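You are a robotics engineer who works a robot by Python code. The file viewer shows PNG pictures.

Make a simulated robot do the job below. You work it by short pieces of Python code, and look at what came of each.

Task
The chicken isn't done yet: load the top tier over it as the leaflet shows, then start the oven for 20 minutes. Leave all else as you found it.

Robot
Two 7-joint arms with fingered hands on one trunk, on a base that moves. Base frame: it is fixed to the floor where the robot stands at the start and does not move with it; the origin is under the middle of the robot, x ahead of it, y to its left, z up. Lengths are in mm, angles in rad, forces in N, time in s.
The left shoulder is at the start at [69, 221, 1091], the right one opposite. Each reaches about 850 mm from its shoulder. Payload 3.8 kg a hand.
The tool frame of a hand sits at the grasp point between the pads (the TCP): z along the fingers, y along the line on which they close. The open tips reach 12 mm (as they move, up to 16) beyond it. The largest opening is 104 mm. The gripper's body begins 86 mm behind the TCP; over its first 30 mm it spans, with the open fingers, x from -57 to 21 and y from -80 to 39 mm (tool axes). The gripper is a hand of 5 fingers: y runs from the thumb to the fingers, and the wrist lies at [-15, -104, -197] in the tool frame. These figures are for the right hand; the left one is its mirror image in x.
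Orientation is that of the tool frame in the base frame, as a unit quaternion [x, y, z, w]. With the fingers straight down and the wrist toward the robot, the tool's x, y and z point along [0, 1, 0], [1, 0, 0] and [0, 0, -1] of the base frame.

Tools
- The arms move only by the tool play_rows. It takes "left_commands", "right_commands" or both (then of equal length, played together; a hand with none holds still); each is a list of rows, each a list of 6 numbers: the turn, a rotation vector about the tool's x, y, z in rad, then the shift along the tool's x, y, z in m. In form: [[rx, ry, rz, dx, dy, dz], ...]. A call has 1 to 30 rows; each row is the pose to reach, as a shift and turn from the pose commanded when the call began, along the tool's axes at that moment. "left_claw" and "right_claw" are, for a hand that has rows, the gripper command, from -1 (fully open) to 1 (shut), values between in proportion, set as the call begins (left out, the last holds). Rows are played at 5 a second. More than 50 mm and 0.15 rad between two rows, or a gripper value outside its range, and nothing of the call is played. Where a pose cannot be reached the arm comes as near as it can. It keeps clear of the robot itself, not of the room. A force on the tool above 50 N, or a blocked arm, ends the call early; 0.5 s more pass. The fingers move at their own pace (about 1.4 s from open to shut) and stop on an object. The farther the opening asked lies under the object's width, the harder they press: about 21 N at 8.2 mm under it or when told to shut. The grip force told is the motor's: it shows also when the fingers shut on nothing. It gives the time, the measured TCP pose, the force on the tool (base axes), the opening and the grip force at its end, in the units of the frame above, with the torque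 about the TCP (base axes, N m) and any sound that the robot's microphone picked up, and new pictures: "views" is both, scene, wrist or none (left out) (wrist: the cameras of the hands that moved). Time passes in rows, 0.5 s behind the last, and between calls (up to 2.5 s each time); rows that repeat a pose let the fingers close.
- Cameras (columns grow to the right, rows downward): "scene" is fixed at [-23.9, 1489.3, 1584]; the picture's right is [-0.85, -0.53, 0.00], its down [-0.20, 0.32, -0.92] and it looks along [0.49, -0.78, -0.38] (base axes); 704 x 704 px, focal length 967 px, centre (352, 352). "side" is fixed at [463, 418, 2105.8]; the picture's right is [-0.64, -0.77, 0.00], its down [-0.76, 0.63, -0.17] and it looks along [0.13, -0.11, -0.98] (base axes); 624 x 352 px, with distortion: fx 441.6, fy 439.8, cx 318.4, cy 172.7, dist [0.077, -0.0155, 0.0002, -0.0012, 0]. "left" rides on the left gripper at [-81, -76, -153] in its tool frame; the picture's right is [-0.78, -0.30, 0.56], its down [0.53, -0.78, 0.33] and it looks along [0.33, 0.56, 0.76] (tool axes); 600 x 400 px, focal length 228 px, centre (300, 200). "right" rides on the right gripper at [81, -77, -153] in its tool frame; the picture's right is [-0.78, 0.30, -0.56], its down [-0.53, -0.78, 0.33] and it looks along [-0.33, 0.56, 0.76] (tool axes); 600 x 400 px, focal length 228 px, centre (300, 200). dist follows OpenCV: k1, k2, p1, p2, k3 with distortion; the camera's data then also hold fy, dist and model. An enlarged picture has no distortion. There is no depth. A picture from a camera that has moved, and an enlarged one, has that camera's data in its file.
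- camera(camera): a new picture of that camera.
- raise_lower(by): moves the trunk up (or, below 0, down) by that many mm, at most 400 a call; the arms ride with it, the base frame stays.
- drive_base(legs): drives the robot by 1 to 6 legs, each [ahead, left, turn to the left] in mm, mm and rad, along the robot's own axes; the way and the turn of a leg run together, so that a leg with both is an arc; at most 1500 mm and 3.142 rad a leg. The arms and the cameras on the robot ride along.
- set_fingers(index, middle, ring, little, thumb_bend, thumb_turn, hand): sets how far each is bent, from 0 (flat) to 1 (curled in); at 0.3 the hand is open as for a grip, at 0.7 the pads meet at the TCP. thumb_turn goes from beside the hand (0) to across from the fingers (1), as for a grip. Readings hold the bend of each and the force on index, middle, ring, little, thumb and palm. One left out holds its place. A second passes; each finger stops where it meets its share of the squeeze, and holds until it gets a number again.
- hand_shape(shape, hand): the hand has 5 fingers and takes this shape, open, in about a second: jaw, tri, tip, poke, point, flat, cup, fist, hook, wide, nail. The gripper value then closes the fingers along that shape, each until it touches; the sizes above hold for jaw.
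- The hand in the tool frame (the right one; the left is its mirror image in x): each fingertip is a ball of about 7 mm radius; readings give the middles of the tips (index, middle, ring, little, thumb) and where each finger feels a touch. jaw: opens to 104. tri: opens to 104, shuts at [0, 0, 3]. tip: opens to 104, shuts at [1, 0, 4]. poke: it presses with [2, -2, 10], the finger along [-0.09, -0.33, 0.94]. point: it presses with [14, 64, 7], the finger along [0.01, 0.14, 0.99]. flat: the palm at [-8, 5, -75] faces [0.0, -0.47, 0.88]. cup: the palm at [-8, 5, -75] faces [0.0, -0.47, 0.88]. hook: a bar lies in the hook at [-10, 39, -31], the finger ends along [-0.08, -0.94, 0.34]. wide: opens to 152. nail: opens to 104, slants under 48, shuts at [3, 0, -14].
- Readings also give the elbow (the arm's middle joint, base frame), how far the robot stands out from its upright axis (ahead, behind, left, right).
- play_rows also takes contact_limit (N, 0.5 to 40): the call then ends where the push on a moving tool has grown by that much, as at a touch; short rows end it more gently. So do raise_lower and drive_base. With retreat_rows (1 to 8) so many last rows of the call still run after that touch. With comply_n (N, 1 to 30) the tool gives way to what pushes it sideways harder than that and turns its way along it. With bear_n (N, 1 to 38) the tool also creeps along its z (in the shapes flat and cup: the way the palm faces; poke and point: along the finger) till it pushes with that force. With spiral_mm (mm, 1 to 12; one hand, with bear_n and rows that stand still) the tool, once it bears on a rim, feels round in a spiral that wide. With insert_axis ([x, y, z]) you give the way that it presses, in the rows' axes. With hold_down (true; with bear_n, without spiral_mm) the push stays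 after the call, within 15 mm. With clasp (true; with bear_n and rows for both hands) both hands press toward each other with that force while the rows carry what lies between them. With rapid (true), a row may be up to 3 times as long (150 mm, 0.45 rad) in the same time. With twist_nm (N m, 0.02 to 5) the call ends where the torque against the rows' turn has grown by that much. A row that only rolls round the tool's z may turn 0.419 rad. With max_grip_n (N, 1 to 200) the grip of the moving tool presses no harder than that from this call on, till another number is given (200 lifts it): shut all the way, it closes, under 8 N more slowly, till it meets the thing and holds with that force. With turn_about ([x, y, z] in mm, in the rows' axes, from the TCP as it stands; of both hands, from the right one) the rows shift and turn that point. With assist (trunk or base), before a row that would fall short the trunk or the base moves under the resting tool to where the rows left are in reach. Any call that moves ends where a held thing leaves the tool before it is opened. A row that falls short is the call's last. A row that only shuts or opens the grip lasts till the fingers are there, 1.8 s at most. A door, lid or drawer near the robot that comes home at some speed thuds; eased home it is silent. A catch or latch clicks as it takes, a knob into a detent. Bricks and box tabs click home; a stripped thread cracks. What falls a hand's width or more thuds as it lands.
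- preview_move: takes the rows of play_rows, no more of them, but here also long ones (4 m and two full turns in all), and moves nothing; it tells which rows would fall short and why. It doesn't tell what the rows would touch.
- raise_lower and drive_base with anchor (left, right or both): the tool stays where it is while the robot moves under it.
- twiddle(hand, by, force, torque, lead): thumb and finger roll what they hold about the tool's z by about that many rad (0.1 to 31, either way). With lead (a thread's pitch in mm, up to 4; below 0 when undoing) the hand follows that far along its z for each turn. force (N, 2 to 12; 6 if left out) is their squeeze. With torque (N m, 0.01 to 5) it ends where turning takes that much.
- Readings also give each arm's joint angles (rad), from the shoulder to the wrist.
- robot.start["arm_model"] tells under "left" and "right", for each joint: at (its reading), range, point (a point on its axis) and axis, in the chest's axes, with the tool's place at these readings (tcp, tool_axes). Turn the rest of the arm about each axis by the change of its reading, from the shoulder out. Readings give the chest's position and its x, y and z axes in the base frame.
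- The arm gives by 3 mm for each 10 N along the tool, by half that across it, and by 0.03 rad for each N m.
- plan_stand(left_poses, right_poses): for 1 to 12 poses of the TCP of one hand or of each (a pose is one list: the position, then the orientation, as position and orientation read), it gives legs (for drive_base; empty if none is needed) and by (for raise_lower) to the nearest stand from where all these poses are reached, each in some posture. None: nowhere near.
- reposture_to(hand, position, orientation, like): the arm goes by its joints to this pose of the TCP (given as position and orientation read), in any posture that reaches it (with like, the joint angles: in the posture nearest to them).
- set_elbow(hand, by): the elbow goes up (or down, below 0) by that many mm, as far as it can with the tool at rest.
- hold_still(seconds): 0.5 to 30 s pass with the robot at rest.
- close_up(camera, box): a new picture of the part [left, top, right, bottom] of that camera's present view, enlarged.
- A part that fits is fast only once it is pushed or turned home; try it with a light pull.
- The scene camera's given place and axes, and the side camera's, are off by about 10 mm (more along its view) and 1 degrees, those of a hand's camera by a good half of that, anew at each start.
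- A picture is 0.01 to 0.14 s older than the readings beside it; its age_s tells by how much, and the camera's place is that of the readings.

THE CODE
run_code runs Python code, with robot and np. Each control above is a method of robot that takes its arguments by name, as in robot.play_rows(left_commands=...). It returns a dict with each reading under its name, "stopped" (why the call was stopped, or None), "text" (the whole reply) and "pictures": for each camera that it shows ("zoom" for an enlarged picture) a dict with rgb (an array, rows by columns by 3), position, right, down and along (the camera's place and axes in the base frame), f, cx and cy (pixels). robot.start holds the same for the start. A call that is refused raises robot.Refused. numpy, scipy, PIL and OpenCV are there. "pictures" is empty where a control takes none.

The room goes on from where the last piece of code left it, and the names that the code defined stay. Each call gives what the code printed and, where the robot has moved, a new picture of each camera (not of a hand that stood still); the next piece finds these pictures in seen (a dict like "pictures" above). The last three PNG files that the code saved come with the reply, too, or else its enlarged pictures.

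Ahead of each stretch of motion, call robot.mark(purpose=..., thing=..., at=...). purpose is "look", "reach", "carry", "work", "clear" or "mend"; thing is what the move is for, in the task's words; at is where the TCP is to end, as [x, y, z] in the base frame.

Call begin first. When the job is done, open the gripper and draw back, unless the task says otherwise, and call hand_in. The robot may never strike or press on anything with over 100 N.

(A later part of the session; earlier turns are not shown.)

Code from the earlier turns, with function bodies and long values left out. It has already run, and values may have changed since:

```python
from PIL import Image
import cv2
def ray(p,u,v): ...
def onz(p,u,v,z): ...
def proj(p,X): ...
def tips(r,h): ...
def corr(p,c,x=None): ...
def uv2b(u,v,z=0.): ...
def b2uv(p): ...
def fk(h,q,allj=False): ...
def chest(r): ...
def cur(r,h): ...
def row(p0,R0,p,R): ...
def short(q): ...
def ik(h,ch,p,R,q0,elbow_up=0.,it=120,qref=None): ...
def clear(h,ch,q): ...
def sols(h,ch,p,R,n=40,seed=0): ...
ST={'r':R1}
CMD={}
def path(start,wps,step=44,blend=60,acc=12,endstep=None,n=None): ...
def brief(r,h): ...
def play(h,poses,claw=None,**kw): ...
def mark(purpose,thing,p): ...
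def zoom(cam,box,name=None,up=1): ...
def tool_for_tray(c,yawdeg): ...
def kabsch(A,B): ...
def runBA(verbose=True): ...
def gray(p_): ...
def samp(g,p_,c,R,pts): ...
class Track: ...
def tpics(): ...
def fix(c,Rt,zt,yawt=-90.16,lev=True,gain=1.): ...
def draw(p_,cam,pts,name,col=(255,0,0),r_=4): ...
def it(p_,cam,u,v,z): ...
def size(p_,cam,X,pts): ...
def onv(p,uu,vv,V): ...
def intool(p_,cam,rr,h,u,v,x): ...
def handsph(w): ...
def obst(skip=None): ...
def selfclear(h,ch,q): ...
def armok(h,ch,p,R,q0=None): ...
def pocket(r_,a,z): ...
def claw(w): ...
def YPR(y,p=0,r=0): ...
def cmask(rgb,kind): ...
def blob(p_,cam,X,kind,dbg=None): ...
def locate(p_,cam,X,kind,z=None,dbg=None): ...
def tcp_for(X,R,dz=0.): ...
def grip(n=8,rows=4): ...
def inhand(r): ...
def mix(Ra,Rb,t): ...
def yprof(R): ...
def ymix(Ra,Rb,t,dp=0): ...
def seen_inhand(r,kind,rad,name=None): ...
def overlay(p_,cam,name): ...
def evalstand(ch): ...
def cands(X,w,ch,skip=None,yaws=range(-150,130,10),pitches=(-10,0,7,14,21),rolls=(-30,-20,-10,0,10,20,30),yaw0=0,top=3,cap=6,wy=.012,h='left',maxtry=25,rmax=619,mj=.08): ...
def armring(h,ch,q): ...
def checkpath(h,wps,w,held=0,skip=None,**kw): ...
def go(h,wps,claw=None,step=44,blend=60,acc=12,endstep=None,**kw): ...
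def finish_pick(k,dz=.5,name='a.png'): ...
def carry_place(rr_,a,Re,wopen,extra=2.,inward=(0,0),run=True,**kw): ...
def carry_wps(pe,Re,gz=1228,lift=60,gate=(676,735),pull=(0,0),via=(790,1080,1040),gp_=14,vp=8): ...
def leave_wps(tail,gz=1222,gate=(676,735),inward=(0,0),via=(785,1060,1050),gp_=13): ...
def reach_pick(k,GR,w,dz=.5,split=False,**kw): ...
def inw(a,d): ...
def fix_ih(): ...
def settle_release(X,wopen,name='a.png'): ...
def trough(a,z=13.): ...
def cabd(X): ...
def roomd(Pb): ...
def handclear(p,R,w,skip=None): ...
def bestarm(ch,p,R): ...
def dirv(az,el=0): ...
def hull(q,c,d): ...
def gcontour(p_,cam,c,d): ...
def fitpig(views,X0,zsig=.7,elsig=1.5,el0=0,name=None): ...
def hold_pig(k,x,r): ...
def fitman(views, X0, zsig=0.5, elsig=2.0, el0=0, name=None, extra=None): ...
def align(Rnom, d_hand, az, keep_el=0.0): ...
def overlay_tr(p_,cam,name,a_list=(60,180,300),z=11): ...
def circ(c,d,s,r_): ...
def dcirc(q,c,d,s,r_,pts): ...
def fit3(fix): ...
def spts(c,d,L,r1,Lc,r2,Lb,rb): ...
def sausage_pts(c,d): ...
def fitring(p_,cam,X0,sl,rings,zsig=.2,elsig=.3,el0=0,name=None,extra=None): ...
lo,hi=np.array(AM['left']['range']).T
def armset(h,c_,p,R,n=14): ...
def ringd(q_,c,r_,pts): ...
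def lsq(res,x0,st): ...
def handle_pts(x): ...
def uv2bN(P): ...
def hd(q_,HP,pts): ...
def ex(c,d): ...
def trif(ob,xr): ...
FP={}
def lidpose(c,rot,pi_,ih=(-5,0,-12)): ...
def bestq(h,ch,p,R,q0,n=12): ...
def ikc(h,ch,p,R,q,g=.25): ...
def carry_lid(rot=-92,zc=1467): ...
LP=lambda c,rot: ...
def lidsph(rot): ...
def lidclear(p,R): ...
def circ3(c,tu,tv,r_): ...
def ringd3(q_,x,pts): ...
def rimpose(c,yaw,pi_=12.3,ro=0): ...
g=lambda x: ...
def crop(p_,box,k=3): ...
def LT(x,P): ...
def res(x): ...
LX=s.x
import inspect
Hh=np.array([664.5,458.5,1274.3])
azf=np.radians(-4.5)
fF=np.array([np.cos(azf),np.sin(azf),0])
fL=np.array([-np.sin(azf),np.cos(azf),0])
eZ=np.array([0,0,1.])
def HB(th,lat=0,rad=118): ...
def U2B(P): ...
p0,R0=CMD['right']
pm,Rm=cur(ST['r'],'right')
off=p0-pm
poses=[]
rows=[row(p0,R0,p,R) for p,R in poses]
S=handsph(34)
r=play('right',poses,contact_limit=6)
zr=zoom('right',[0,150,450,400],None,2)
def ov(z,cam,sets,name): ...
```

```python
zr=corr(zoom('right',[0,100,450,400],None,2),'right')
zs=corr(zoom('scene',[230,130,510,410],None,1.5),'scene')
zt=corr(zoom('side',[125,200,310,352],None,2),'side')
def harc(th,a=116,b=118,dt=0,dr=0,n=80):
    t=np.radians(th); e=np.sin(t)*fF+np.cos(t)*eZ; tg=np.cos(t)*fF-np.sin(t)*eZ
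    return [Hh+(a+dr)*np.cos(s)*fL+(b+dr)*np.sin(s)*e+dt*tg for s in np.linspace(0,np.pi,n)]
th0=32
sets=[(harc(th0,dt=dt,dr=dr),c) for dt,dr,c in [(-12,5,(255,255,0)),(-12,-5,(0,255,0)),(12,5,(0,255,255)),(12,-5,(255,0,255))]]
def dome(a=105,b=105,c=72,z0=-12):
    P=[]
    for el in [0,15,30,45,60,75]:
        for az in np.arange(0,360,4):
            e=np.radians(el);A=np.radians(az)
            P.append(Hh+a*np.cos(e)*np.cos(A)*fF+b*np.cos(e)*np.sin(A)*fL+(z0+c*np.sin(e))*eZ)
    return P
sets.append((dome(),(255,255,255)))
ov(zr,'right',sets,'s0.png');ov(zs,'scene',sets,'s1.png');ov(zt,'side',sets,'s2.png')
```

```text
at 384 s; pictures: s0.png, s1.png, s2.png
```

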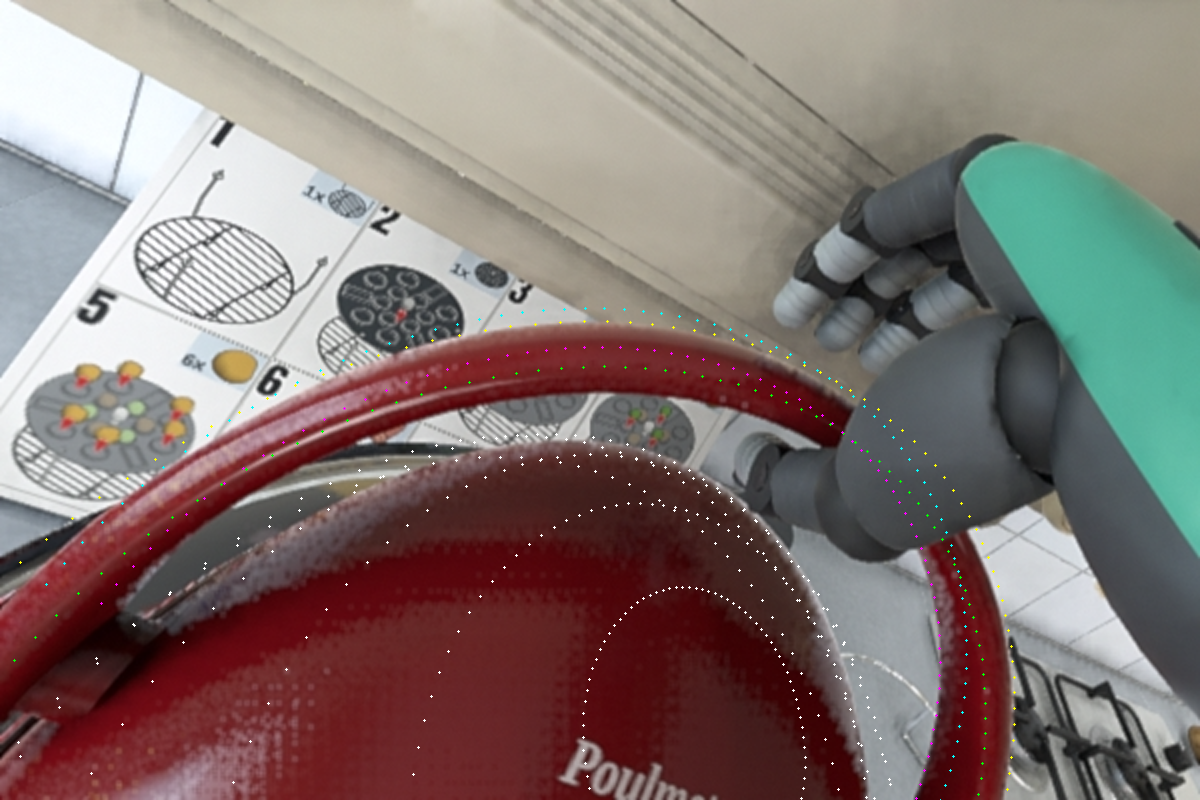

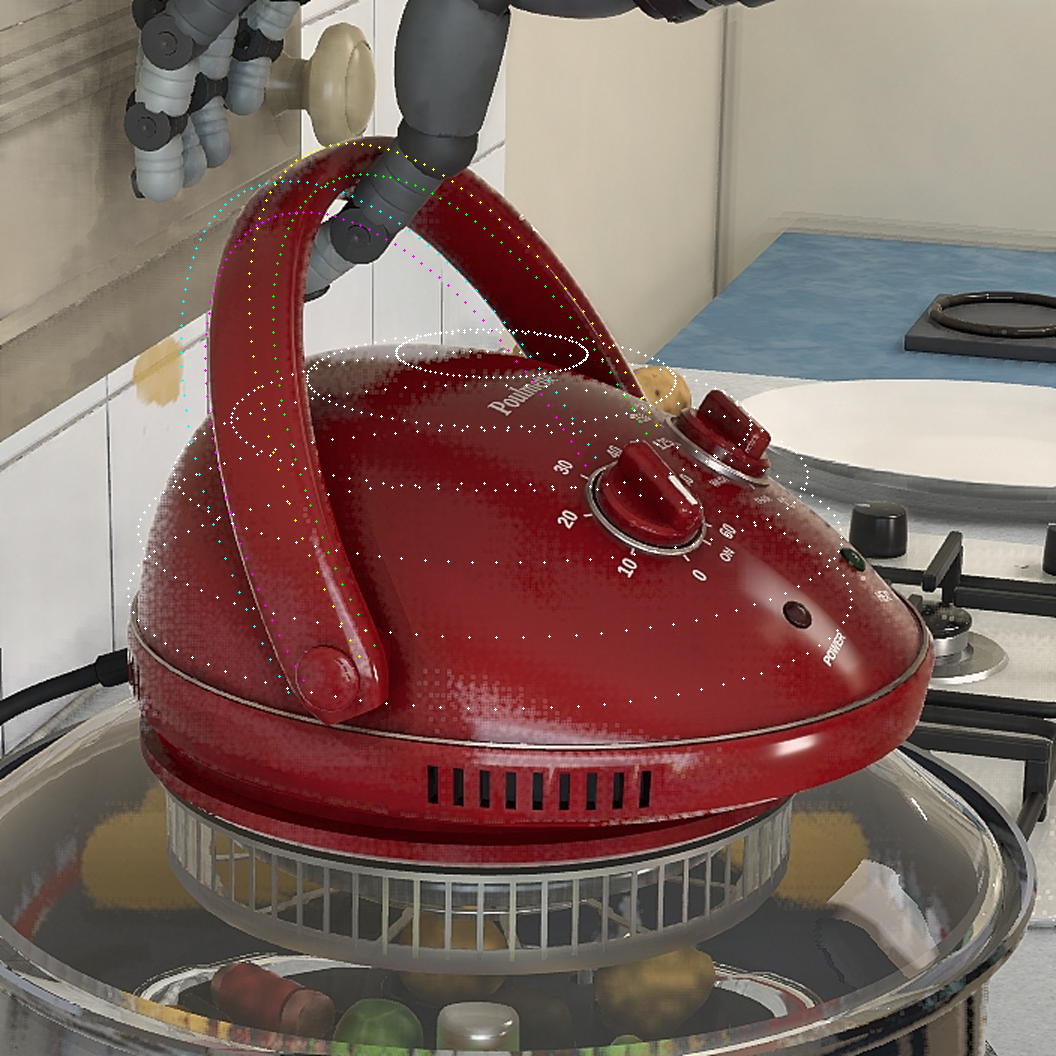

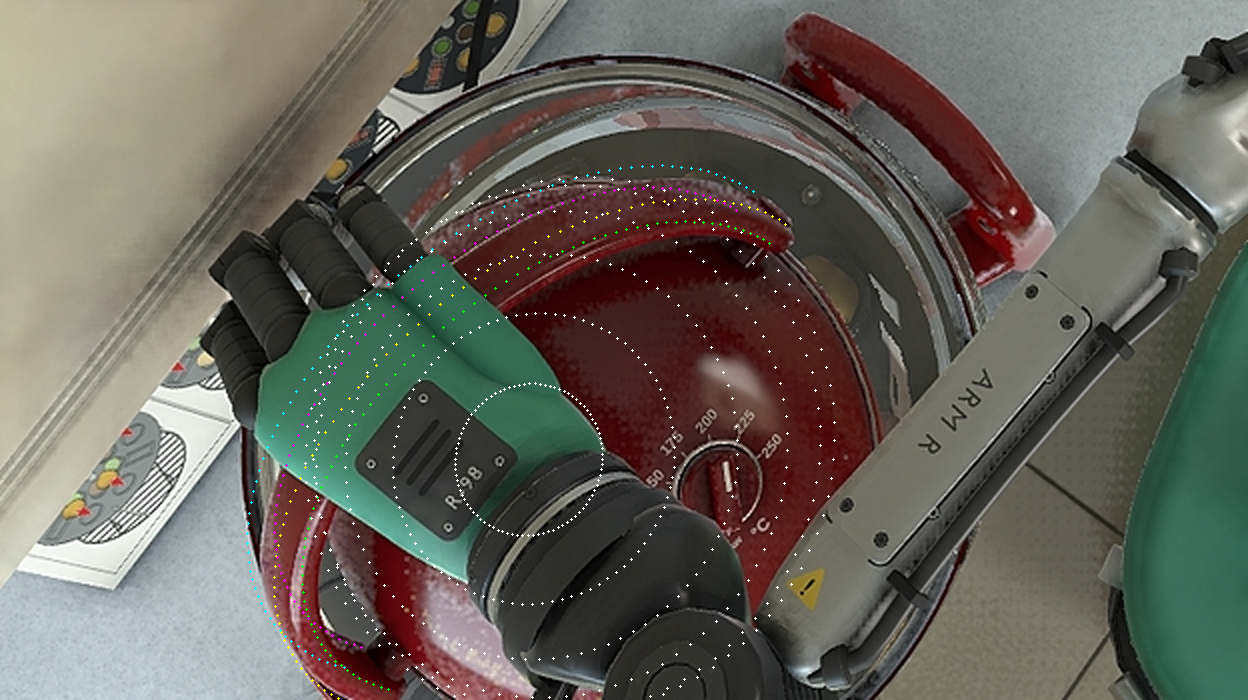

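```python
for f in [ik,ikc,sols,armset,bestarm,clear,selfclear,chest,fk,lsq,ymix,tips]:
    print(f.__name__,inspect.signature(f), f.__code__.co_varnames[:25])
print(np.round(lo,2) if not isinstance(lo,dict) else lo, np.round(hi,2) if not isinstance(hi,dict) else hi)
print(np.round(handsph(0),0).tolist())
th0=27.5
sets=[(harc(th0,dt=dt,dr=dr),c) for dt,dr,c in [(-12,5,(255,255,0)),(-12,-5,(0,255,0)),(12,5,(0,255,255)),(12,-5,(255,0,255))]]
ov(zr,'right',sets,'s0.png');ov(zs,'scene',sets,'s1.png');ov(zt,'side',sets,'s2.png')
```

```text
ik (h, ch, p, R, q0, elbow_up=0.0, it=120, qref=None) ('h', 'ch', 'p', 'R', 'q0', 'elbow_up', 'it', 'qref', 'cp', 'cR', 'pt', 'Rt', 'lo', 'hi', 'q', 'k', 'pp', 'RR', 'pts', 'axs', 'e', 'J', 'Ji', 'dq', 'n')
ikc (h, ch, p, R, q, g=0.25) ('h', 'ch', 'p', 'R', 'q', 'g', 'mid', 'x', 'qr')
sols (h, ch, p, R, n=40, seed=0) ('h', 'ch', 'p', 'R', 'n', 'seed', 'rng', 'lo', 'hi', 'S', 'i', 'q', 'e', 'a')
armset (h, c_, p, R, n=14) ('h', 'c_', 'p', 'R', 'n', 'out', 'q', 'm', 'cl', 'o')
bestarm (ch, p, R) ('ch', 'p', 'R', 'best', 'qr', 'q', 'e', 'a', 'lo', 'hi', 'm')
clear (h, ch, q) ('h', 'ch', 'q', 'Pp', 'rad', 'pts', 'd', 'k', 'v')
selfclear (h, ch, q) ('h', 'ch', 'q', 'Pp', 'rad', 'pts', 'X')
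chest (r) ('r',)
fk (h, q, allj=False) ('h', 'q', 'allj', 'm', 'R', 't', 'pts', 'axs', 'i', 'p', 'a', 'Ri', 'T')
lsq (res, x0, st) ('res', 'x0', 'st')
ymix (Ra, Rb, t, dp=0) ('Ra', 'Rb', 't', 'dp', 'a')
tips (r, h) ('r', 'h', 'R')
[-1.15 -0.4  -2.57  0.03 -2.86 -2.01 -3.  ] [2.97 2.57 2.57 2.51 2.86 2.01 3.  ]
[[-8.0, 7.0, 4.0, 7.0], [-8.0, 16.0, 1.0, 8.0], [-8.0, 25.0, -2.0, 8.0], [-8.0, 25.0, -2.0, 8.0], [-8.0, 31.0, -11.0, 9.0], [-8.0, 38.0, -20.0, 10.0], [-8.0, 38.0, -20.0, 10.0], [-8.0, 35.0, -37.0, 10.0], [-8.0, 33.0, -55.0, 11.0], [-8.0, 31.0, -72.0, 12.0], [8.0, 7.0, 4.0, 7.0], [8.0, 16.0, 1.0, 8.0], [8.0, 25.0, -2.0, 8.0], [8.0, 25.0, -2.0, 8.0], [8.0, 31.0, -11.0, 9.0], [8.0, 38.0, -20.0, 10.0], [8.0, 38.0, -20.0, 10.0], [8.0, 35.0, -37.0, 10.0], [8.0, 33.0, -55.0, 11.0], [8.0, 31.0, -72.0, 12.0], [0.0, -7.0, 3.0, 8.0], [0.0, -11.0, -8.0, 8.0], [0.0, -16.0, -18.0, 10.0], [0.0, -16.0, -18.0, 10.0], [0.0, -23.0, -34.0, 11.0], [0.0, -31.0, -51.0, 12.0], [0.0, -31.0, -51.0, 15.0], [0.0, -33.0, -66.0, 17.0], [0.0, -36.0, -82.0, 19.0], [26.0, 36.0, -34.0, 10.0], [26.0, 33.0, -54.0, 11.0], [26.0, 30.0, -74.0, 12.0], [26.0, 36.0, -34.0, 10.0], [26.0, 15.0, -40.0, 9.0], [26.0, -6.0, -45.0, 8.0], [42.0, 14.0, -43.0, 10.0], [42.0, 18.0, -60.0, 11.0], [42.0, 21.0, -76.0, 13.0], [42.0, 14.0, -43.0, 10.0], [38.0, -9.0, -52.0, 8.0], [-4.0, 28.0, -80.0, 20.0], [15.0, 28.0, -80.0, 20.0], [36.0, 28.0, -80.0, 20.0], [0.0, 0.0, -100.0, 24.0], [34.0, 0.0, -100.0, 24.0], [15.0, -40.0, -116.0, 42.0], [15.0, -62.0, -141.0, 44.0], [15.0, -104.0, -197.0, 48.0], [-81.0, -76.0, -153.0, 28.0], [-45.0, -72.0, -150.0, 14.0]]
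at 384 s; pictures: s0.png, s1.png, s2.png
```

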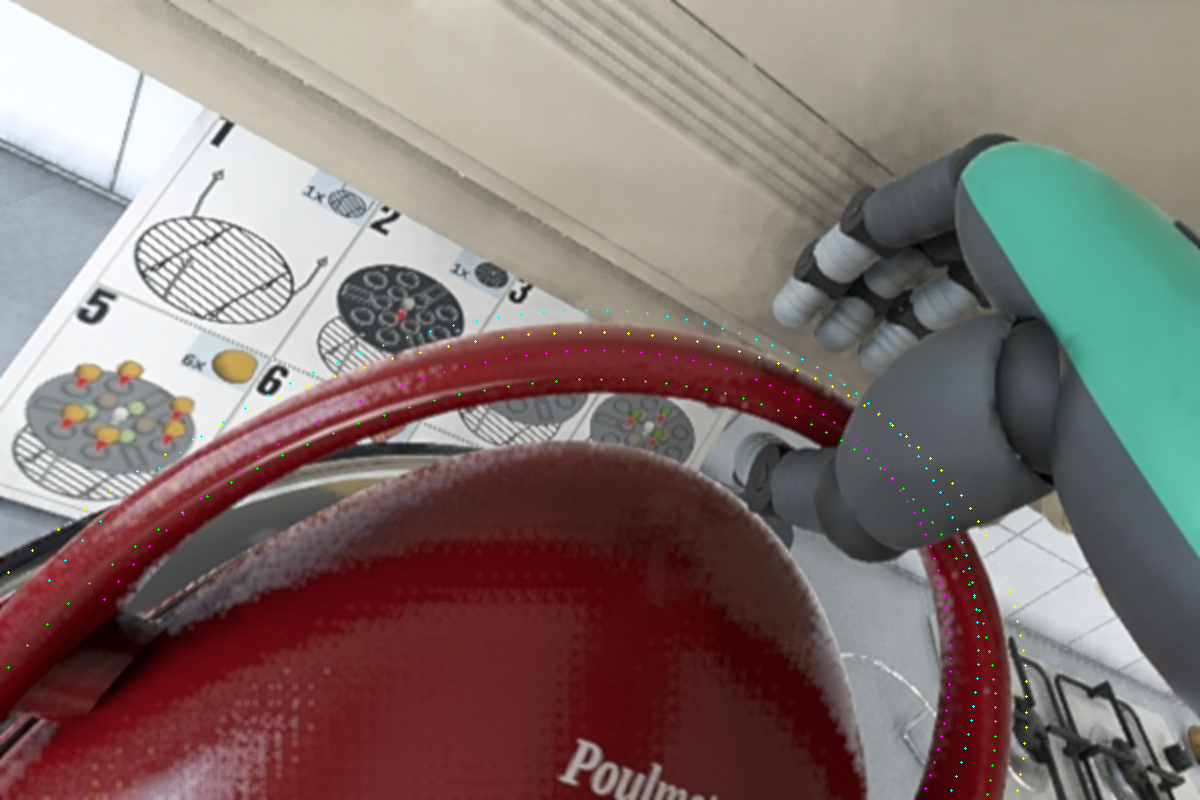

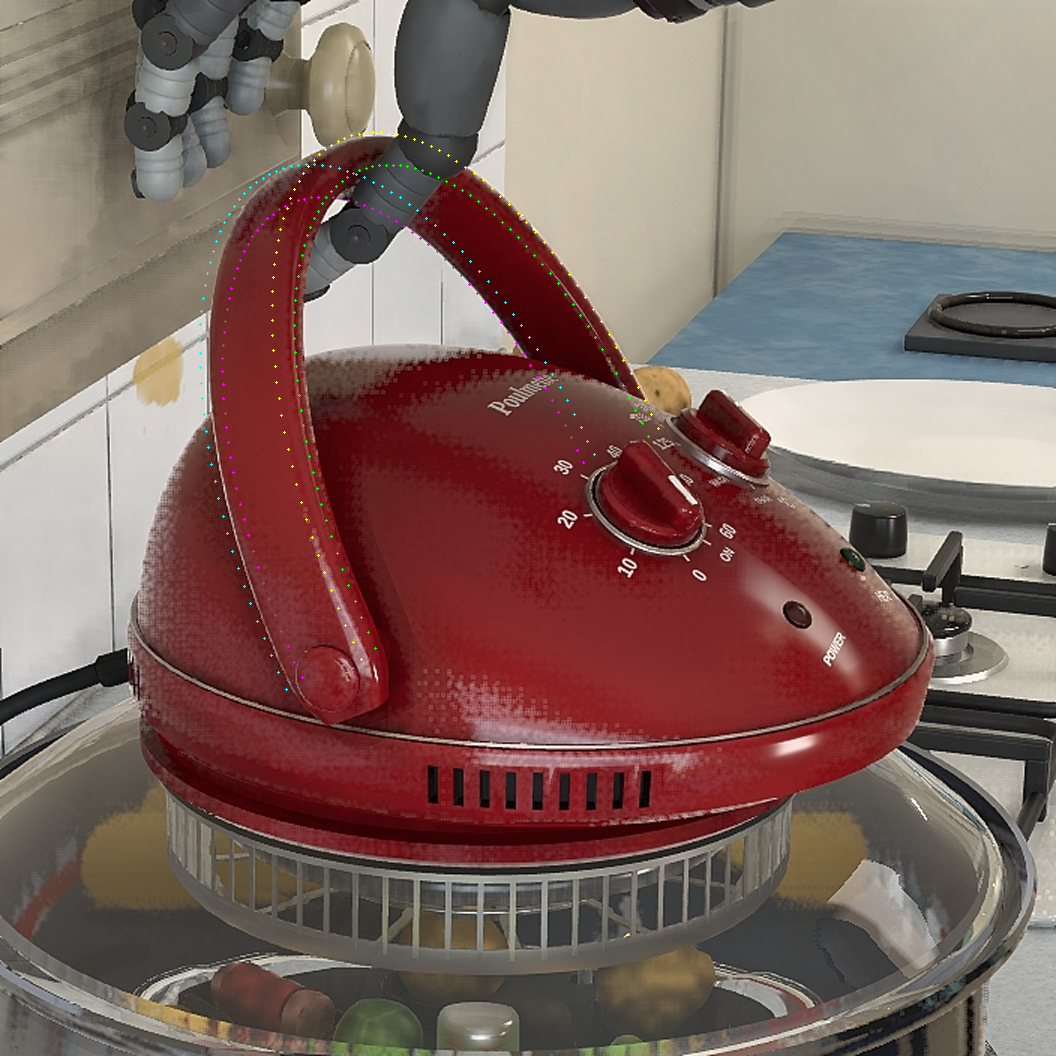

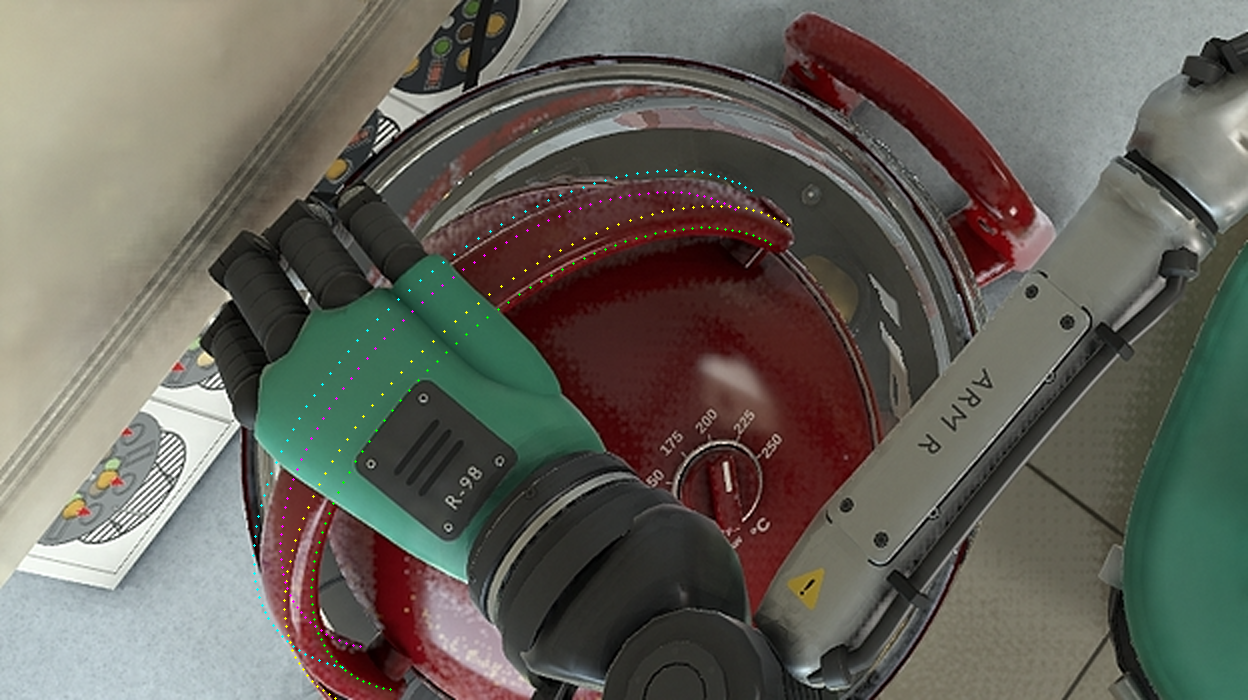

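```python
from scipy.optimize import least_squares
def rays_uv(z,pts):
    out=[]
    o=b2uv(np.array(z['position'],float))
    for x,y in pts:
        d=np.array(z['along'])+np.array(z['right'])*(x-z['cx'])/z['f']+np.array(z['down'])*(y-z['cy'])/z['f']
        d=b2uv(d)-b2uv(np.zeros(3)); out.append((o,d/np.linalg.norm(d)))
    return out
RH=rays_uv(zr,[(100,512),(200,447),(300,394),(400,353),(500,330),(600,324),(700,336),(800,378),(850,408),(975,535),(1005,630),(1007,700),(1000,780),(150,583),(200,533),(300,462),(400,419),(500,398),(600,392),(700,400),(800,430),(835,448),(920,550),(936,620),(935,700),(920,780)])
RH+=rays_uv(zs,[(213,420),(209,350),(215,280),(240,210),(290,167),(350,140),(380,137),(470,172),(530,226),(590,305),(635,390),(250,585),(275,650),(305,330),(307,260),(330,207),(410,230),(470,290),(515,345),(314,420),(335,520),(360,590)])
RH+=rays_uv(zt,[(505,307),(560,277),(620,252),(690,238),(330,530),(320,590)])
def hsd(P,x):
    th,a,b,wt,wr,l0=x[:6]
    t=np.radians(th); e=np.sin(t)*fF+np.cos(t)*eZ; tg=np.cos(t)*fF-np.sin(t)*eZ
    Q=np.atleast_2d(P)-Hh; L=Q@fL-l0; E=Q@e; T=Q@tg
    E2=np.maximum(E,0); k=np.sqrt((L/a)**2+(E2/b)**2); g=np.sqrt((L/a**2)**2+(E2/b**2)**2)/np.maximum(k,1e-6)
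    dr=(k-1)/np.maximum(g,1e-6); rr=4.
    qx=np.abs(dr)-(wr-rr); qy=np.abs(T)-(wt-rr); qz=np.maximum(-E-10,0)
    return np.sqrt(np.maximum(qx,0)**2+np.maximum(qy,0)**2+qz**2)+np.minimum(np.maximum(qx,qy),0)-rr
def sil(rs,f,x):
    out=[]
    for o,d in rs:
        t0=(Hh-o)@d; T=np.arange(max(30,t0-170),t0+170,0.7)
        out.append(f(o+T[:,None]*d,x).min())
    return np.array(out)
s=least_squares(lambda x:sil(RH,hsd,x),[27,115,116,13.5,6,0],diff_step=None,x_scale=1,loss='soft_l1',jac='3-point')
HX=s.x; print(np.round(HX,1),np.round(s.fun,1))
RD=rays_uv(zr,[(170,630),(250,560),(350,495),(450,457),(550,442),(620,448),(700,475),(760,520),(810,595),(845,680),(865,780)])+rays_uv(zs,[(133,600),(145,540),(175,470),(207,420),(310,356),(380,346),(440,346),(510,353),(580,372),(640,400)])+rays_uv(zt,[(450,228),(500,202),(550,188),(365,640)])
def dsd(P,x):
    a,b,c,f0,af=x; Q=np.atleast_2d(P)-Hh; F=Q@fF-f0; L=Q@fL; Z=np.maximum(Q[:,2]+16,0)
    A=np.where(F>0,a,af)
    k=np.sqrt((F/A)**2+(L/b)**2+(Z/c)**2); g=np.sqrt((F/A**2)**2+(L/b**2)**2+(Z/c**2)**2)/np.maximum(k,1e-6)
    return (k-1)/np.maximum(g,1e-6)
s=least_squares(lambda x:np.r_[sil(RD,dsd,x),0.3*dsd(np.array([[566.1,493.9,1274.8],[561.6,439.8,1275],[609.6,494.6,1299]]),x)],[95,105,72,10,130],loss='soft_l1',jac='3-point')
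DX=s.x; print(np.round(DX,1),np.round(s.fun,1))
```

```text
[ 26.8 111.7 115.8  13.6   5.3   0.8] [ 1.2  0.9 -0.  -0.1 -0.4 -0.8 -1.1 -2.6 -2.3  0.1 -0.7 -1.9 -1.7  1.3  1.2 -0.7 -1.2 -0.5  0.2  0.1 -0.1 -0.3  0.6  1.1  0.9 -0.7 -0.  -0.   0.2  0.7  0.9
  0.9  0.7  0.9  1.1  1.2  0.2  0.3  0.2  0.5 -0.6  0.1 -1.1 -0.5 -1.3  0.7  0.1  0.3 -1.8 -0.6 -0.2  0.1  0.1  0.3]
[ 78.9  95.1  69.9  22.8 131.4] [ 3.3  0.6 -1.5 -2.  -0.6  0.7  2.3  2.1 -0.6 -1.2  0.1  0.7 -0.1  0.8  3.1  2.8  0.4 -0.5 -0.1 -1.  -3.1 -1.9 -1.9 -1.7 13.   0.5  0.5 -2.5]
at 384 s; pictures: none, as the robot has not moved
```

```python
zh=corr(zoom('scene',[240,70,440,230],None,1.5),'scene')
pm,Rm=cur(ST['r'],'right')
im=zh['rgb'].copy()
for x0,col in [(6,(0,255,0))]:
    for y in range(-80,81,10):
        for z in range(-130,21,10):
            X,Y=proj(zh,pm+Rm@np.array([x0+6,y,z]))[:2]
            cv2.circle(im,(int(X),int(Y)),3 if (y%50==0 and z%50==0) else 1,col if not(y==0 and z==0) else (255,0,0),-1)
Image.fromarray(im).save('s0.png'); print(ST['r']['right_fingertips'])
```

```text
[[5.4, 24.0, 4.6], [-11.5, 24.8, 4.0], [-26.8, 23.4, 0.5], [-42.9, 26.5, -11.7], [0.1, -25.1, 3.6]]
at 384 s; pictures: s0.png
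```

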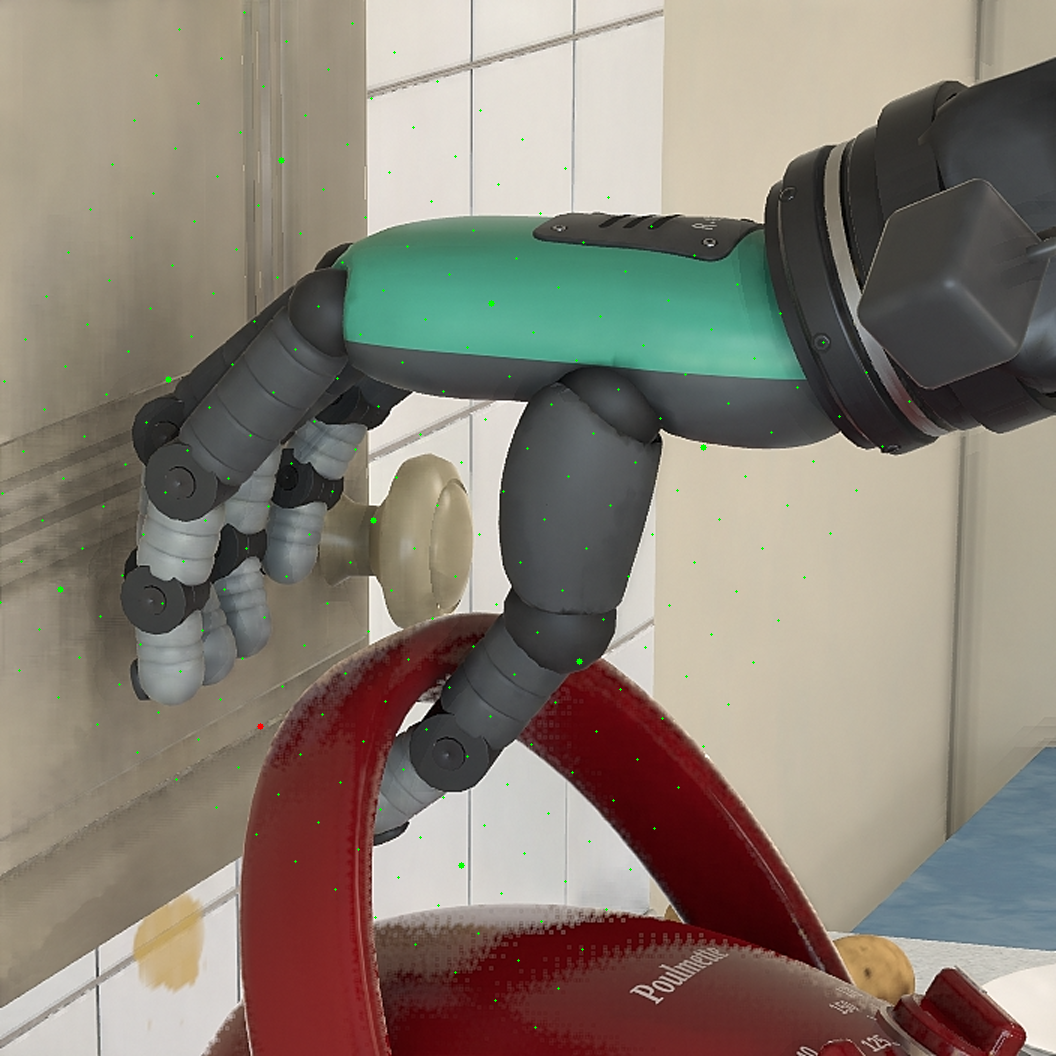

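```python
def jawsph(w,h='right'):
    k=w/34.
    def L(a,b): return np.array(a,float)*(1-k)+np.array(b,float)*k
    chains=[
     [(L([6,7,4],[5.4,24,4.6]),7),(L([7,19,-10],[7,32,-12]),8.5),(L([8,28,-31],[8,37,-33]),10),(np.array([10,28,-73.]),12)],
     [(L([-11,7,4],[-11.5,24.8,4]),7),(L([-10,21,-10],[-10,34,-12]),8.5),(L([-10,33,-31],[-10,42,-33]),10),(np.array([-9,29,-73.]),12)],
     [(L([-27,8,0],[-26.8,23.4,.5]),7),(L([-27,20,-13],[-27,32,-15]),8.5),(L([-27,30,-34],[-27,38,-36]),10),(np.array([-27,27,-75.]),12)],
     [(L([-42,10,-12],[-43,26.5,-12]),7),(L([-43,19,-24],[-43,31,-26]),8),(L([-44,25,-42],[-44,32,-44]),9),(np.array([-45,21,-78.]),11)],
     [(L([0,-8,3],[0,-25,3.6]),7.5),(L([1,-18,-15],[1,-32,-16]),9),(L([3,-35,-50],[3,-43,-52]),13),(np.array([4,-28,-92.]),16)]]
    S=[]
    for c in chains: S.append(np.r_[c[0][0],c[0][1]])
    for c in chains:
        for (a,ra),(b,rb) in zip(c[:-1],c[1:]):
            for t in (0.33,0.67,1): S.append(np.r_[a+(b-a)*t,ra+(rb-ra)*t])
    for x in (5,-17,-40):
        S+= [[x,18,-82,17],[x,-5,-97,18],[x,-28,-112,20]]
    S+=[[-15,-62,-141,44],[-15,-104,-197,48],[81,-77,-153,28],[45,-72,-150,14]]
    S=np.array(S,float)
    if h=='left': S[:,0]*=-1
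    return S
Ruv=np.array([b2uv(e)-b2uv(np.zeros(3)) for e in np.eye(3)]).T  # base->uv rotation
def sph_uv(p,R,S): return b2uv(p)+S[:,:3]@(Ruv@R).T
def boxd(P,lo_,hi_):
    d=np.maximum(np.maximum(lo_-P,P-hi_),0); return np.linalg.norm(d,axis=1)
def envd(p,R,S,th):
    P=sph_uv(p,R,S); r_=S[:,3]
    door=np.minimum(boxd(P,np.array([789,264,1336]),np.array([1200,1500,2100])),boxd(P,np.array([810,264,1295]),np.array([1200,1500,2100])))-r_
    knob=np.linalg.norm(P-np.array([771,297,1374]),axis=1)-19-r_
    dome=dsd(P,DX)-r_
    hb=hsd(P,np.r_[th,HX[1:]])-r_
    return door.min(),knob.min(),dome.min(),hb
def hpt(th,s,dt=0):
    t=np.radians(th); e=np.sin(t)*fF+np.cos(t)*eZ; tg=np.cos(t)*fF-np.sin(t)*eZ
    return Hh+(HX[5]-HX[1]*np.sin(np.radians(s)))*fL+HX[2]*np.cos(np.radians(s))*e+dt*tg, tg
S0=jawsph(1)
def pushpose(th,s,R,dt0=0,pk=np.array([-2.5,1.5,3.7])):
    # pocket on the bar's front face centre, backed off until just touching
    for dt in np.arange(-32,-10,0.25):
        c,tg=hpt(th,s,dt); p=U2B(c)-R@pk
        if envd(p,R,S0,th)[3].min()<=0: break
    c,tg=hpt(th,s,dt+dt0); return U2B(c)-R@pk,dt
for s_ in (30,35,40,45,50):
  for yaw in (0,15,30):
    for pit in (10,20,30):
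      for rol in (0,):
        R=YPR(yaw,pit,rol); p,dt=pushpose(92,s_,R); d=envd(p,R,S0,92)
        print(s_,yaw,pit,rol,np.round(b2uv(p)),dt,'door %.0f knob %.0f dome %.0f'%d[:3],np.round(d[3][:5],1))
```

```text
30 0 10 0 [ 759.  398. 1294.] -19.5 door -4 knob 26 dome 0 [-0.2  2.8 13.  28.8  0.2]
30 0 20 0 [ 758.  398. 1295.] -21.0 door 0 knob 30 dome -3 [ 2.3  4.7 14.1 28.9 -0.1]
30 0 30 0 [ 758.  398. 1296.] -23.25 door 8 knob 34 dome -7 [ 5.5  7.4 15.8 29.4 -0. ]
30 15 10 0 [ 758.  398. 1294.] -20.25 door -7 knob 26 dome 3 [ 0.5  3.7 16.  33.2 -0.1]
30 15 20 0 [ 758.  397. 1296.] -22.25 door -2 knob 25 dome 1 [ 3.5  6.1 17.4 33.8 -0. ]
30 15 30 0 [ 757.  397. 1297.] -24.0 door 6 knob 26 dome -1 [ 6.2  8.4 18.7 34.1 -0.1]
30 30 10 0 [ 758.  397. 1296.] -21.5 door -11 knob 21 dome 6 [ 2.1  4.7 18.2 36.6 -0. ]
30 30 20 0 [ 757.  396. 1297.] -23.25 door -7 knob 17 dome 6 [ 4.8  7.  19.6 37.4 -0. ]
30 30 30 0 [ 757.  396. 1298.] -25.0 door -1 knob 18 dome 5 [ 7.5  9.3 21.  37.9 -0. ]
35 0 10 0 [ 753.  390. 1294.] -19.5 door 1 knob 20 dome 1 [-0.2  2.9 13.9 30.2 -0.1]
35 0 20 0 [ 752.  390. 1295.] -21.5 door 6 knob 24 dome -2 [ 2.8  5.3 15.3 30.7 -0. ]
35 0 30 0 [ 752.  390. 1297.] -23.5 door 14 knob 30 dome -5 [ 5.8  7.7 16.8 31.  -0. ]
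35 15 10 0 [ 752.  390. 1295.] -20.75 door -3 knob 19 dome 4 [ 1.1  4.2 16.9 34.5 -0. ]
35 15 20 0 [ 752.  390. 1296.] -22.5 door 4 knob 19 dome 3 [ 3.8  6.4 18.2 35.1 -0.1]
35 15 30 0 [ 751.  389. 1298.] -24.25 door 12 knob 22 dome 1 [ 6.6  8.6 19.5 35.4 -0.2]
35 30 10 0 [ 752.  389. 1296.] -21.75 door -9 knob 16 dome 6 [ 2.6  4.8 18.5 37.2 -0.1]
35 30 20 0 [ 751.  389. 1297.] -23.5 door -1 knob 15 dome 6 [ 5.2  7.1 20.  38.1 -0.1]
35 30 30 0 [ 751.  388. 1299.] -25.25 door 5 knob 14 dome 6 [ 7.9  9.5 21.5 38.8 -0. ]
40 0 10 0 [ 746.  383. 1294.] -19.75 door 7 knob 15 dome 2 [ 0.   3.2 14.9 31.6 -0.2]
40 0 20 0 [ 745.  383. 1296.] -21.75 door 13 knob 21 dome -0 [ 3.   5.6 16.3 32.1 -0.1]
40 0 30 0 [ 745.  383. 1297.] -23.75 door 21 knob 27 dome -3 [ 6.   8.  17.8 32.5 -0.1]
40 15 10 0 [ 745.  383. 1296.] -21.0 door 4 knob 14 dome 4 [ 1.5  4.3 17.5 35.5 -0.2]
40 15 20 0 [ 745.  382. 1297.] -22.75 door 11 knob 15 dome 4 [ 4.2  6.6 18.8 36.1 -0.2]
40 15 30 0 [ 744.  382. 1298.] -24.5 door 19 knob 19 dome 3 [ 6.9  8.9 20.2 36.6 -0.2]
40 30 10 0 [ 745.  382. 1297.] -22.0 door -2 knob 13 dome 7 [ 3.1  4.9 18.7 37.7 -0.1]
40 30 20 0 [ 745.  381. 1298.] -23.75 door 5 knob 12 dome 7 [ 5.7  7.2 20.3 38.7 -0.1]
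40 30 30 0 [ 744.  381. 1299.] -25.25 door 12 knob 11 dome 7 [ 8.1  9.4 21.6 39.4 -0.2]
45 0 10 0 [ 739.  377. 1295.] -20.25 door 14 knob 13 dome 2 [ 0.6  3.7 15.9 33.1 -0.1]
45 0 20 0 [ 738.  377. 1297.] -22.25 door 20 knob 20 dome 1 [ 3.6  6.1 17.3 33.7 -0. ]
45 0 30 0 [ 738.  377. 1298.] -24.0 door 28 knob 27 dome -1 [ 6.3  8.3 18.6 33.9 -0.1]
45 15 10 0 [ 738.  376. 1296.] -21.5 door 11 knob 10 dome 5 [ 2.2  4.7 18.1 36.5 -0. ]
45 15 20 0 [ 738.  376. 1298.] -23.25 door 18 knob 13 dome 5 [ 4.9  7.  19.5 37.2 -0.1]
45 15 30 0 [ 737.  376. 1299.] -25.0 door 26 knob 19 dome 4 [ 7.6  9.3 20.9 37.8 -0. ]
45 30 10 0 [ 738.  375. 1297.] -22.25 door 5 knob 11 dome 6 [ 3.6  4.9 18.8 38.  -0. ]
45 30 20 0 [ 737.  375. 1298.] -24.0 door 13 knob 9 dome 7 [ 6.2  7.3 20.4 39.2 -0. ]
45 30 30 0 [ 737.  375. 1299.] -25.5 door 19 knob 11 dome 7 [ 8.5  9.5 21.9 40.  -0.1]
50 0 10 0 [ 731.  371. 1296.] -20.75 door 21 knob 13 dome 3 [ 1.2  4.1 16.8 34.4 -0. ]
50 0 20 0 [ 730.  371. 1297.] -22.5 door 28 knob 22 dome 3 [ 3.9  6.3 18.1 34.9 -0.1]
50 0 30 0 [ 730.  371. 1298.] -24.25 door 36 knob 29 dome 2 [ 6.7  8.6 19.4 35.2 -0.2]
50 15 10 0 [ 730.  370. 1297.] -21.75 door 19 knob 9 dome 6 [ 2.7  4.8 18.4 37.1 -0.1]
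50 15 20 0 [ 730.  370. 1298.] -23.5 door 26 knob 14 dome 6 [ 5.3  7.1 19.9 38.  -0.1]
50 15 30 0 [ 729.  370. 1299.] -25.25 door 34 knob 20 dome 6 [ 8.   9.5 21.4 38.7 -0. ]
50 30 10 0 [ 730.  369. 1297.] -22.25 door 13 knob 8 dome 6 [ 3.8  4.7 18.7 37.9 -0.2]
50 30 20 0 [ 729.  369. 1299.] -24.0 door 21 knob 9 dome 7 [ 6.4  7.2 20.3 39.3 -0.1]
50 30 30 0 [ 729.  369. 1300.] -25.75 door 27 knob 12 dome 8 [ 8.9  9.6 22.  40.4 -0. ]
at 384 s; pictures: none, as the robot has not moved
```

```python
PK=np.array([1.0,0.5,3.6])
def Rfold(th):
    s=np.clip((th-27)/(90-27),0,1); return YPR(5+7*s,30-15*s,0)
sA=48
arc=[]
for th in [27,35,45,55,65,75,85,90,96]:
    R=Rfold(th); p,dt=pushpose(th,sA,R,pk=PK); d=envd(p,R,S0,th); arc.append((th,dt))
    print(th,np.round(b2uv(p)),dt,'door %.0f knob %.0f dome %.0f'%d[:3],np.round(d[3][:5],1),'nearest',d[3].argmin())
DT=lambda th:np.interp(th,[a for a,b in arc],[b for a,b in arc])
def foldpose(th,back=0):
    R=Rfold(th); c,tg=hpt(th,sA,DT(th)-back); return U2B(c)-R@PK,R
S34=jawsph(34)
p0,R0=CMD['right']; pm,Rm=cur(ST['r'],'right'); off=p0-pm; print('off',b2uv(p0)-b2uv(pm))
pA,RA=foldpose(27,26); print(b2uv(pA))
wps=[(uv2b(703,450,1396),YPR(0,30,0),25),(uv2b(672,405,1392),YPR(3,30,0),25),(pA,RA)]
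P=path(CMD['right'],wps,step=26,acc=9)
for p,R in P:
    d=envd(p,R,S34,26.8); print(np.round(b2uv(p)),'door %.0f knob %.0f dome %.0f bar %.1f'%(d[0],d[1],d[2],d[3].min()),d[3].argmin())
d=envd(pm,Rm,S34,26.8); print('now',d[:3],d[3].min(),d[3].argmin())
```

```text
27 [ 670.  374. 1357.] -23.75 door 95 knob 73 dome 37 [-0.2  2.9 16.6 35.9  7.8] nearest 0
35 [ 681.  373. 1354.] -23.25 door 82 knob 60 dome 35 [-0.1  3.2 17.1 36.3  6.5] nearest 0
45 [ 695.  372. 1348.] -22.5 door 66 knob 45 dome 30 [-0.   3.6 17.7 36.7  4.7] nearest 0
55 [ 707.  371. 1339.] -21.5 door 52 knob 32 dome 25 [-0.2  3.9 18.2 37.   2.6] nearest 0
65 [ 718.  370. 1329.] -20.75 door 40 knob 21 dome 20 [-0.2  4.4 18.7 37.4  0.7] nearest 0
75 [ 726.  370. 1318.] -21.0 door 30 knob 14 dome 15 [ 0.8  5.5 19.6 38.1 -0.2] nearest 4
85 [ 732.  369. 1307.] -22.25 door 22 knob 10 dome 11 [ 2.7  7.3 21.1 39.4 -0. ] nearest 4
90 [ 734.  369. 1300.] -22.75 door 19 knob 8 dome 9 [ 3.5  8.1 21.8 40.  -0.1] nearest 4
96 [ 736.  369. 1293.] -23.5 door 17 knob 8 dome 7 [ 4.8  9.5 22.8 40.6 -0.2] nearest 4
off [-3.165 -0.354  1.35 ]
[ 646.793  376.026 1368.804]
[ 732.  455. 1373.] door 25 knob 93 dome 24 bar 1.8 43
[ 721.  453. 1382.] door 36 knob 96 dome 31 bar 3.2 41
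[ 704.  446. 1392.] door 53 knob 98 dome 41 bar 11.0 4
[ 688.  429. 1394.] door 68 knob 92 dome 46 bar 10.0 0
[ 675.  410. 1391.] door 82 knob 86 dome 47 bar 10.9 0
[ 663.  395. 1384.] door 93 knob 84 dome 47 bar 12.8 0
[ 655.  385. 1376.] door 101 knob 84 dome 46 bar 14.4 0
[ 649.  379. 1371.] door 107 knob 85 dome 45 bar 16.0 0
[ 647.  376. 1369.] door 109 knob 86 dome 45 bar 16.9 0
now (np.float64(16.33710989342569), np.float64(91.54835793622605), np.float64(20.799288799141603)) -0.8189590862980456 44
at 384 s; pictures: none, as the robot has not moved
```

```python
res=[]
for s_ in (42,46,50,54):
  for yaw in (0,6,12,18):
    for pit in (12,18,24):
      for rol in (-10,-5,0,5,10):
        R=YPR(yaw,pit,rol)
        c,tg=hpt(93,s_,-22-0.17*(pit-12)); p=U2B(c)-R@PK
        d=envd(p,R,S0,93)
        res.append((min(d[0]-6,d[1]-6,d[2]*1.6),s_,yaw,pit,rol,d[0],d[1],d[2],*d[3][:5]))
res.sort(reverse=True)
for x in res[:14]: print(np.round(x,1))
```

```text
[ 15.5  54.   18.   24.  -10.   36.4  22.3   9.7   5.4  11.4  25.4  43.5  -0.5]
[14.3 54.  12.  24.  -5.  35.7 21.1  8.9  5.8 10.9 24.3 42.1 -0.6]
[ 13.9  54.   12.   18.  -10.   32.   21.2   8.7   3.6  10.2  24.4  42.5  -0.6]
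[ 13.6  54.   18.   18.  -10.   31.5  19.6   9.8   3.7  10.1  24.6  43.   -0.6]
[ 13.5  50.   18.   24.  -10.   29.7  21.    8.4   5.4  11.5  25.3  43.1  -0.5]
[ 13.4  54.   12.   24.  -10.   36.6  24.1   8.4   5.4  11.5  25.1  42.8  -0.5]
[13.3 54.   6.  24.   5.  34.9 19.3  8.4  6.6  9.6 22.3 39.7 -0.7]
[13.1 54.   6.  24.   0.  35.6 21.4  8.2  6.2 10.2 23.1 40.4 -0.6]
[ 13.   50.   18.   18.  -10.   24.8  19.    8.7   3.6  10.2  24.5  42.7  -0.6]
[12.8 54.   6.  18.  -5.  31.6 19.7  8.   4.   9.6 23.1 40.9 -0.6]
[ 12.4  54.    6.   12.  -10.   27.7  19.1   7.8   1.9   9.   23.2  41.3  -0.7]
[12.4 50.  12.  24.  -5.  29.  18.8  7.7  5.7 10.9 24.1 41.5 -0.5]
[12.3 54.  18.  24.  -5.  34.5 18.3  9.9  5.8 10.8 24.6 42.7 -0.5]
[12.3 54.   6.  24.  -5.  36.3 24.   7.7  5.8 10.9 23.9 41.1 -0.5]
at 384 s; pictures: none, as the robot has not moved
```

```python
sA=51
def Rfold(th):
    s=np.clip((th-27)/(90-27),0,1); return YPR(6+6*s,30-12*s,-4-4*s)
arc=[]
for th in [27,35,45,55,65,75,85,90,96,100]:
    R=Rfold(th); p,dt=pushpose(th,sA,R,pk=PK); d=envd(p,R,S0,th); arc.append((th,dt))
    print(th,np.round(b2uv(p)),dt,'door %.0f knob %.0f dome %.0f'%d[:3],np.round(d[3][:5],1),'nearest',d[3].argmin())
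pA,RA=foldpose(27,20); pA=pA+off*0.7
wps=[(uv2b(700,450,1396),YPR(0,30,0),25),(uv2b(670,405,1389),YPR(4,30,-2),25),(pA,RA)]
P=path(CMD['right'],wps,step=26,acc=9)
for p,R in P:
    d=envd(p-off,R,S34,26.8); print(np.round(b2uv(p)),'door %.0f knob %.0f dome %.0f bar %.1f'%(d[0],d[1],d[2],d[3].min()),d[3].argmin())
full=P+[foldpose(t) for t in (35,50,65,80,95)]
pv=robot.preview_move(right_commands=[row(*CMD['right'],p,R) for p,R in full])['text']; print(pv)
if 'every row is in reach' in pv:
    mark('reach','oven lid handle',pA)
    r=play('right',P)
    z1=zoom('scene',[230,130,510,410],'s1.png',1)
    z2=zoom('side',[125,170,310,352],'s2.png',1)
```

```text
27 [ 667.  371. 1353.] -24.0 door 98 knob 75 dome 36 [-0.2  3.6 17.9 37.2  8.1] nearest 0
35 [ 678.  370. 1350.] -23.5 door 86 knob 64 dome 34 [-0.1  4.1 18.5 37.8  6.7] nearest 0
45 [ 691.  369. 1345.] -22.75 door 72 knob 50 dome 30 [-0.1  4.7 19.2 38.4  4.9] nearest 0
55 [ 703.  368. 1337.] -22.0 door 58 knob 38 dome 25 [-0.   5.2 19.8 38.9  3. ] nearest 0
65 [ 713.  367. 1328.] -21.25 door 47 knob 29 dome 20 [-0.   5.7 20.4 39.2  1. ] nearest 0
75 [ 721.  367. 1317.] -21.25 door 38 knob 21 dome 15 [ 0.7  6.8 21.3 39.9 -0.2] nearest 4
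85 [ 727.  366. 1306.] -22.5 door 31 knob 19 dome 12 [ 2.7  8.7 22.9 41.2 -0.1] nearest 4
90 [ 729.  366. 1301.] -23.0 door 28 knob 18 dome 10 [ 3.5  9.7 23.6 41.8 -0.2] nearest 4
96 [ 731.  366. 1294.] -24.0 door 26 knob 19 dome 7 [ 5.  11.1 24.8 42.5 -0.1] nearest 4
100 [ 732.  366. 1289.] -24.5 door 25 knob 19 dome 5 [ 5.9 12.  25.4 42.8 -0.1] nearest 4
[ 732.  455. 1373.] door 22 knob 92 dome 23 bar 1.1 43
[ 720.  453. 1382.] door 34 knob 95 dome 30 bar 3.0 41
[ 702.  446. 1392.] door 52 knob 98 dome 39 bar 10.5 4
[ 686.  428. 1393.] door 68 knob 92 dome 43 bar 7.4 0
[ 673.  409. 1388.] door 81 knob 85 dome 44 bar 6.6 0
[ 662.  393. 1380.] door 92 knob 81 dome 43 bar 7.5 0
[ 654.  382. 1371.] door 99 knob 80 dome 41 bar 8.2 0
[ 650.  375. 1366.] door 104 knob 81 dome 41 bar 9.2 0
[ 647.  372. 1363.] door 106 knob 82 dome 41 bar 9.8 0
every row is in reach
right fingertips at the last pose, as now bent (base frame): [[629.0, 563.0, 1296.0], [636.0, 548.0, 1299.0], [642.0, 534.0, 1304.0], [646.0, 520.0, 1319.0], [590.0, 536.0, 1283.0]]
right t 386.0 uvz [ 649.3  370.1 1360.2] F [0.8, -0.3, 0.6] T [-0.03, 0.01, 0.03] w 34.2 g 0.1 ff [0.0, 0.0, 0.0, 0.0, 0.0, 0.0] 
   q [2.023, 0.415, -1.552, 1.95, 0.848, -1.712, 1.532] elbow [ 495.   25. 1456.] chest [ 145.  268. 1335.] stopped None
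   > right joints allow a turn about the tool's z of: [2.094, -4.014]
   > stops so far: 2
at 386 s; pictures: scene, right, side, s1.png, s2.png
```

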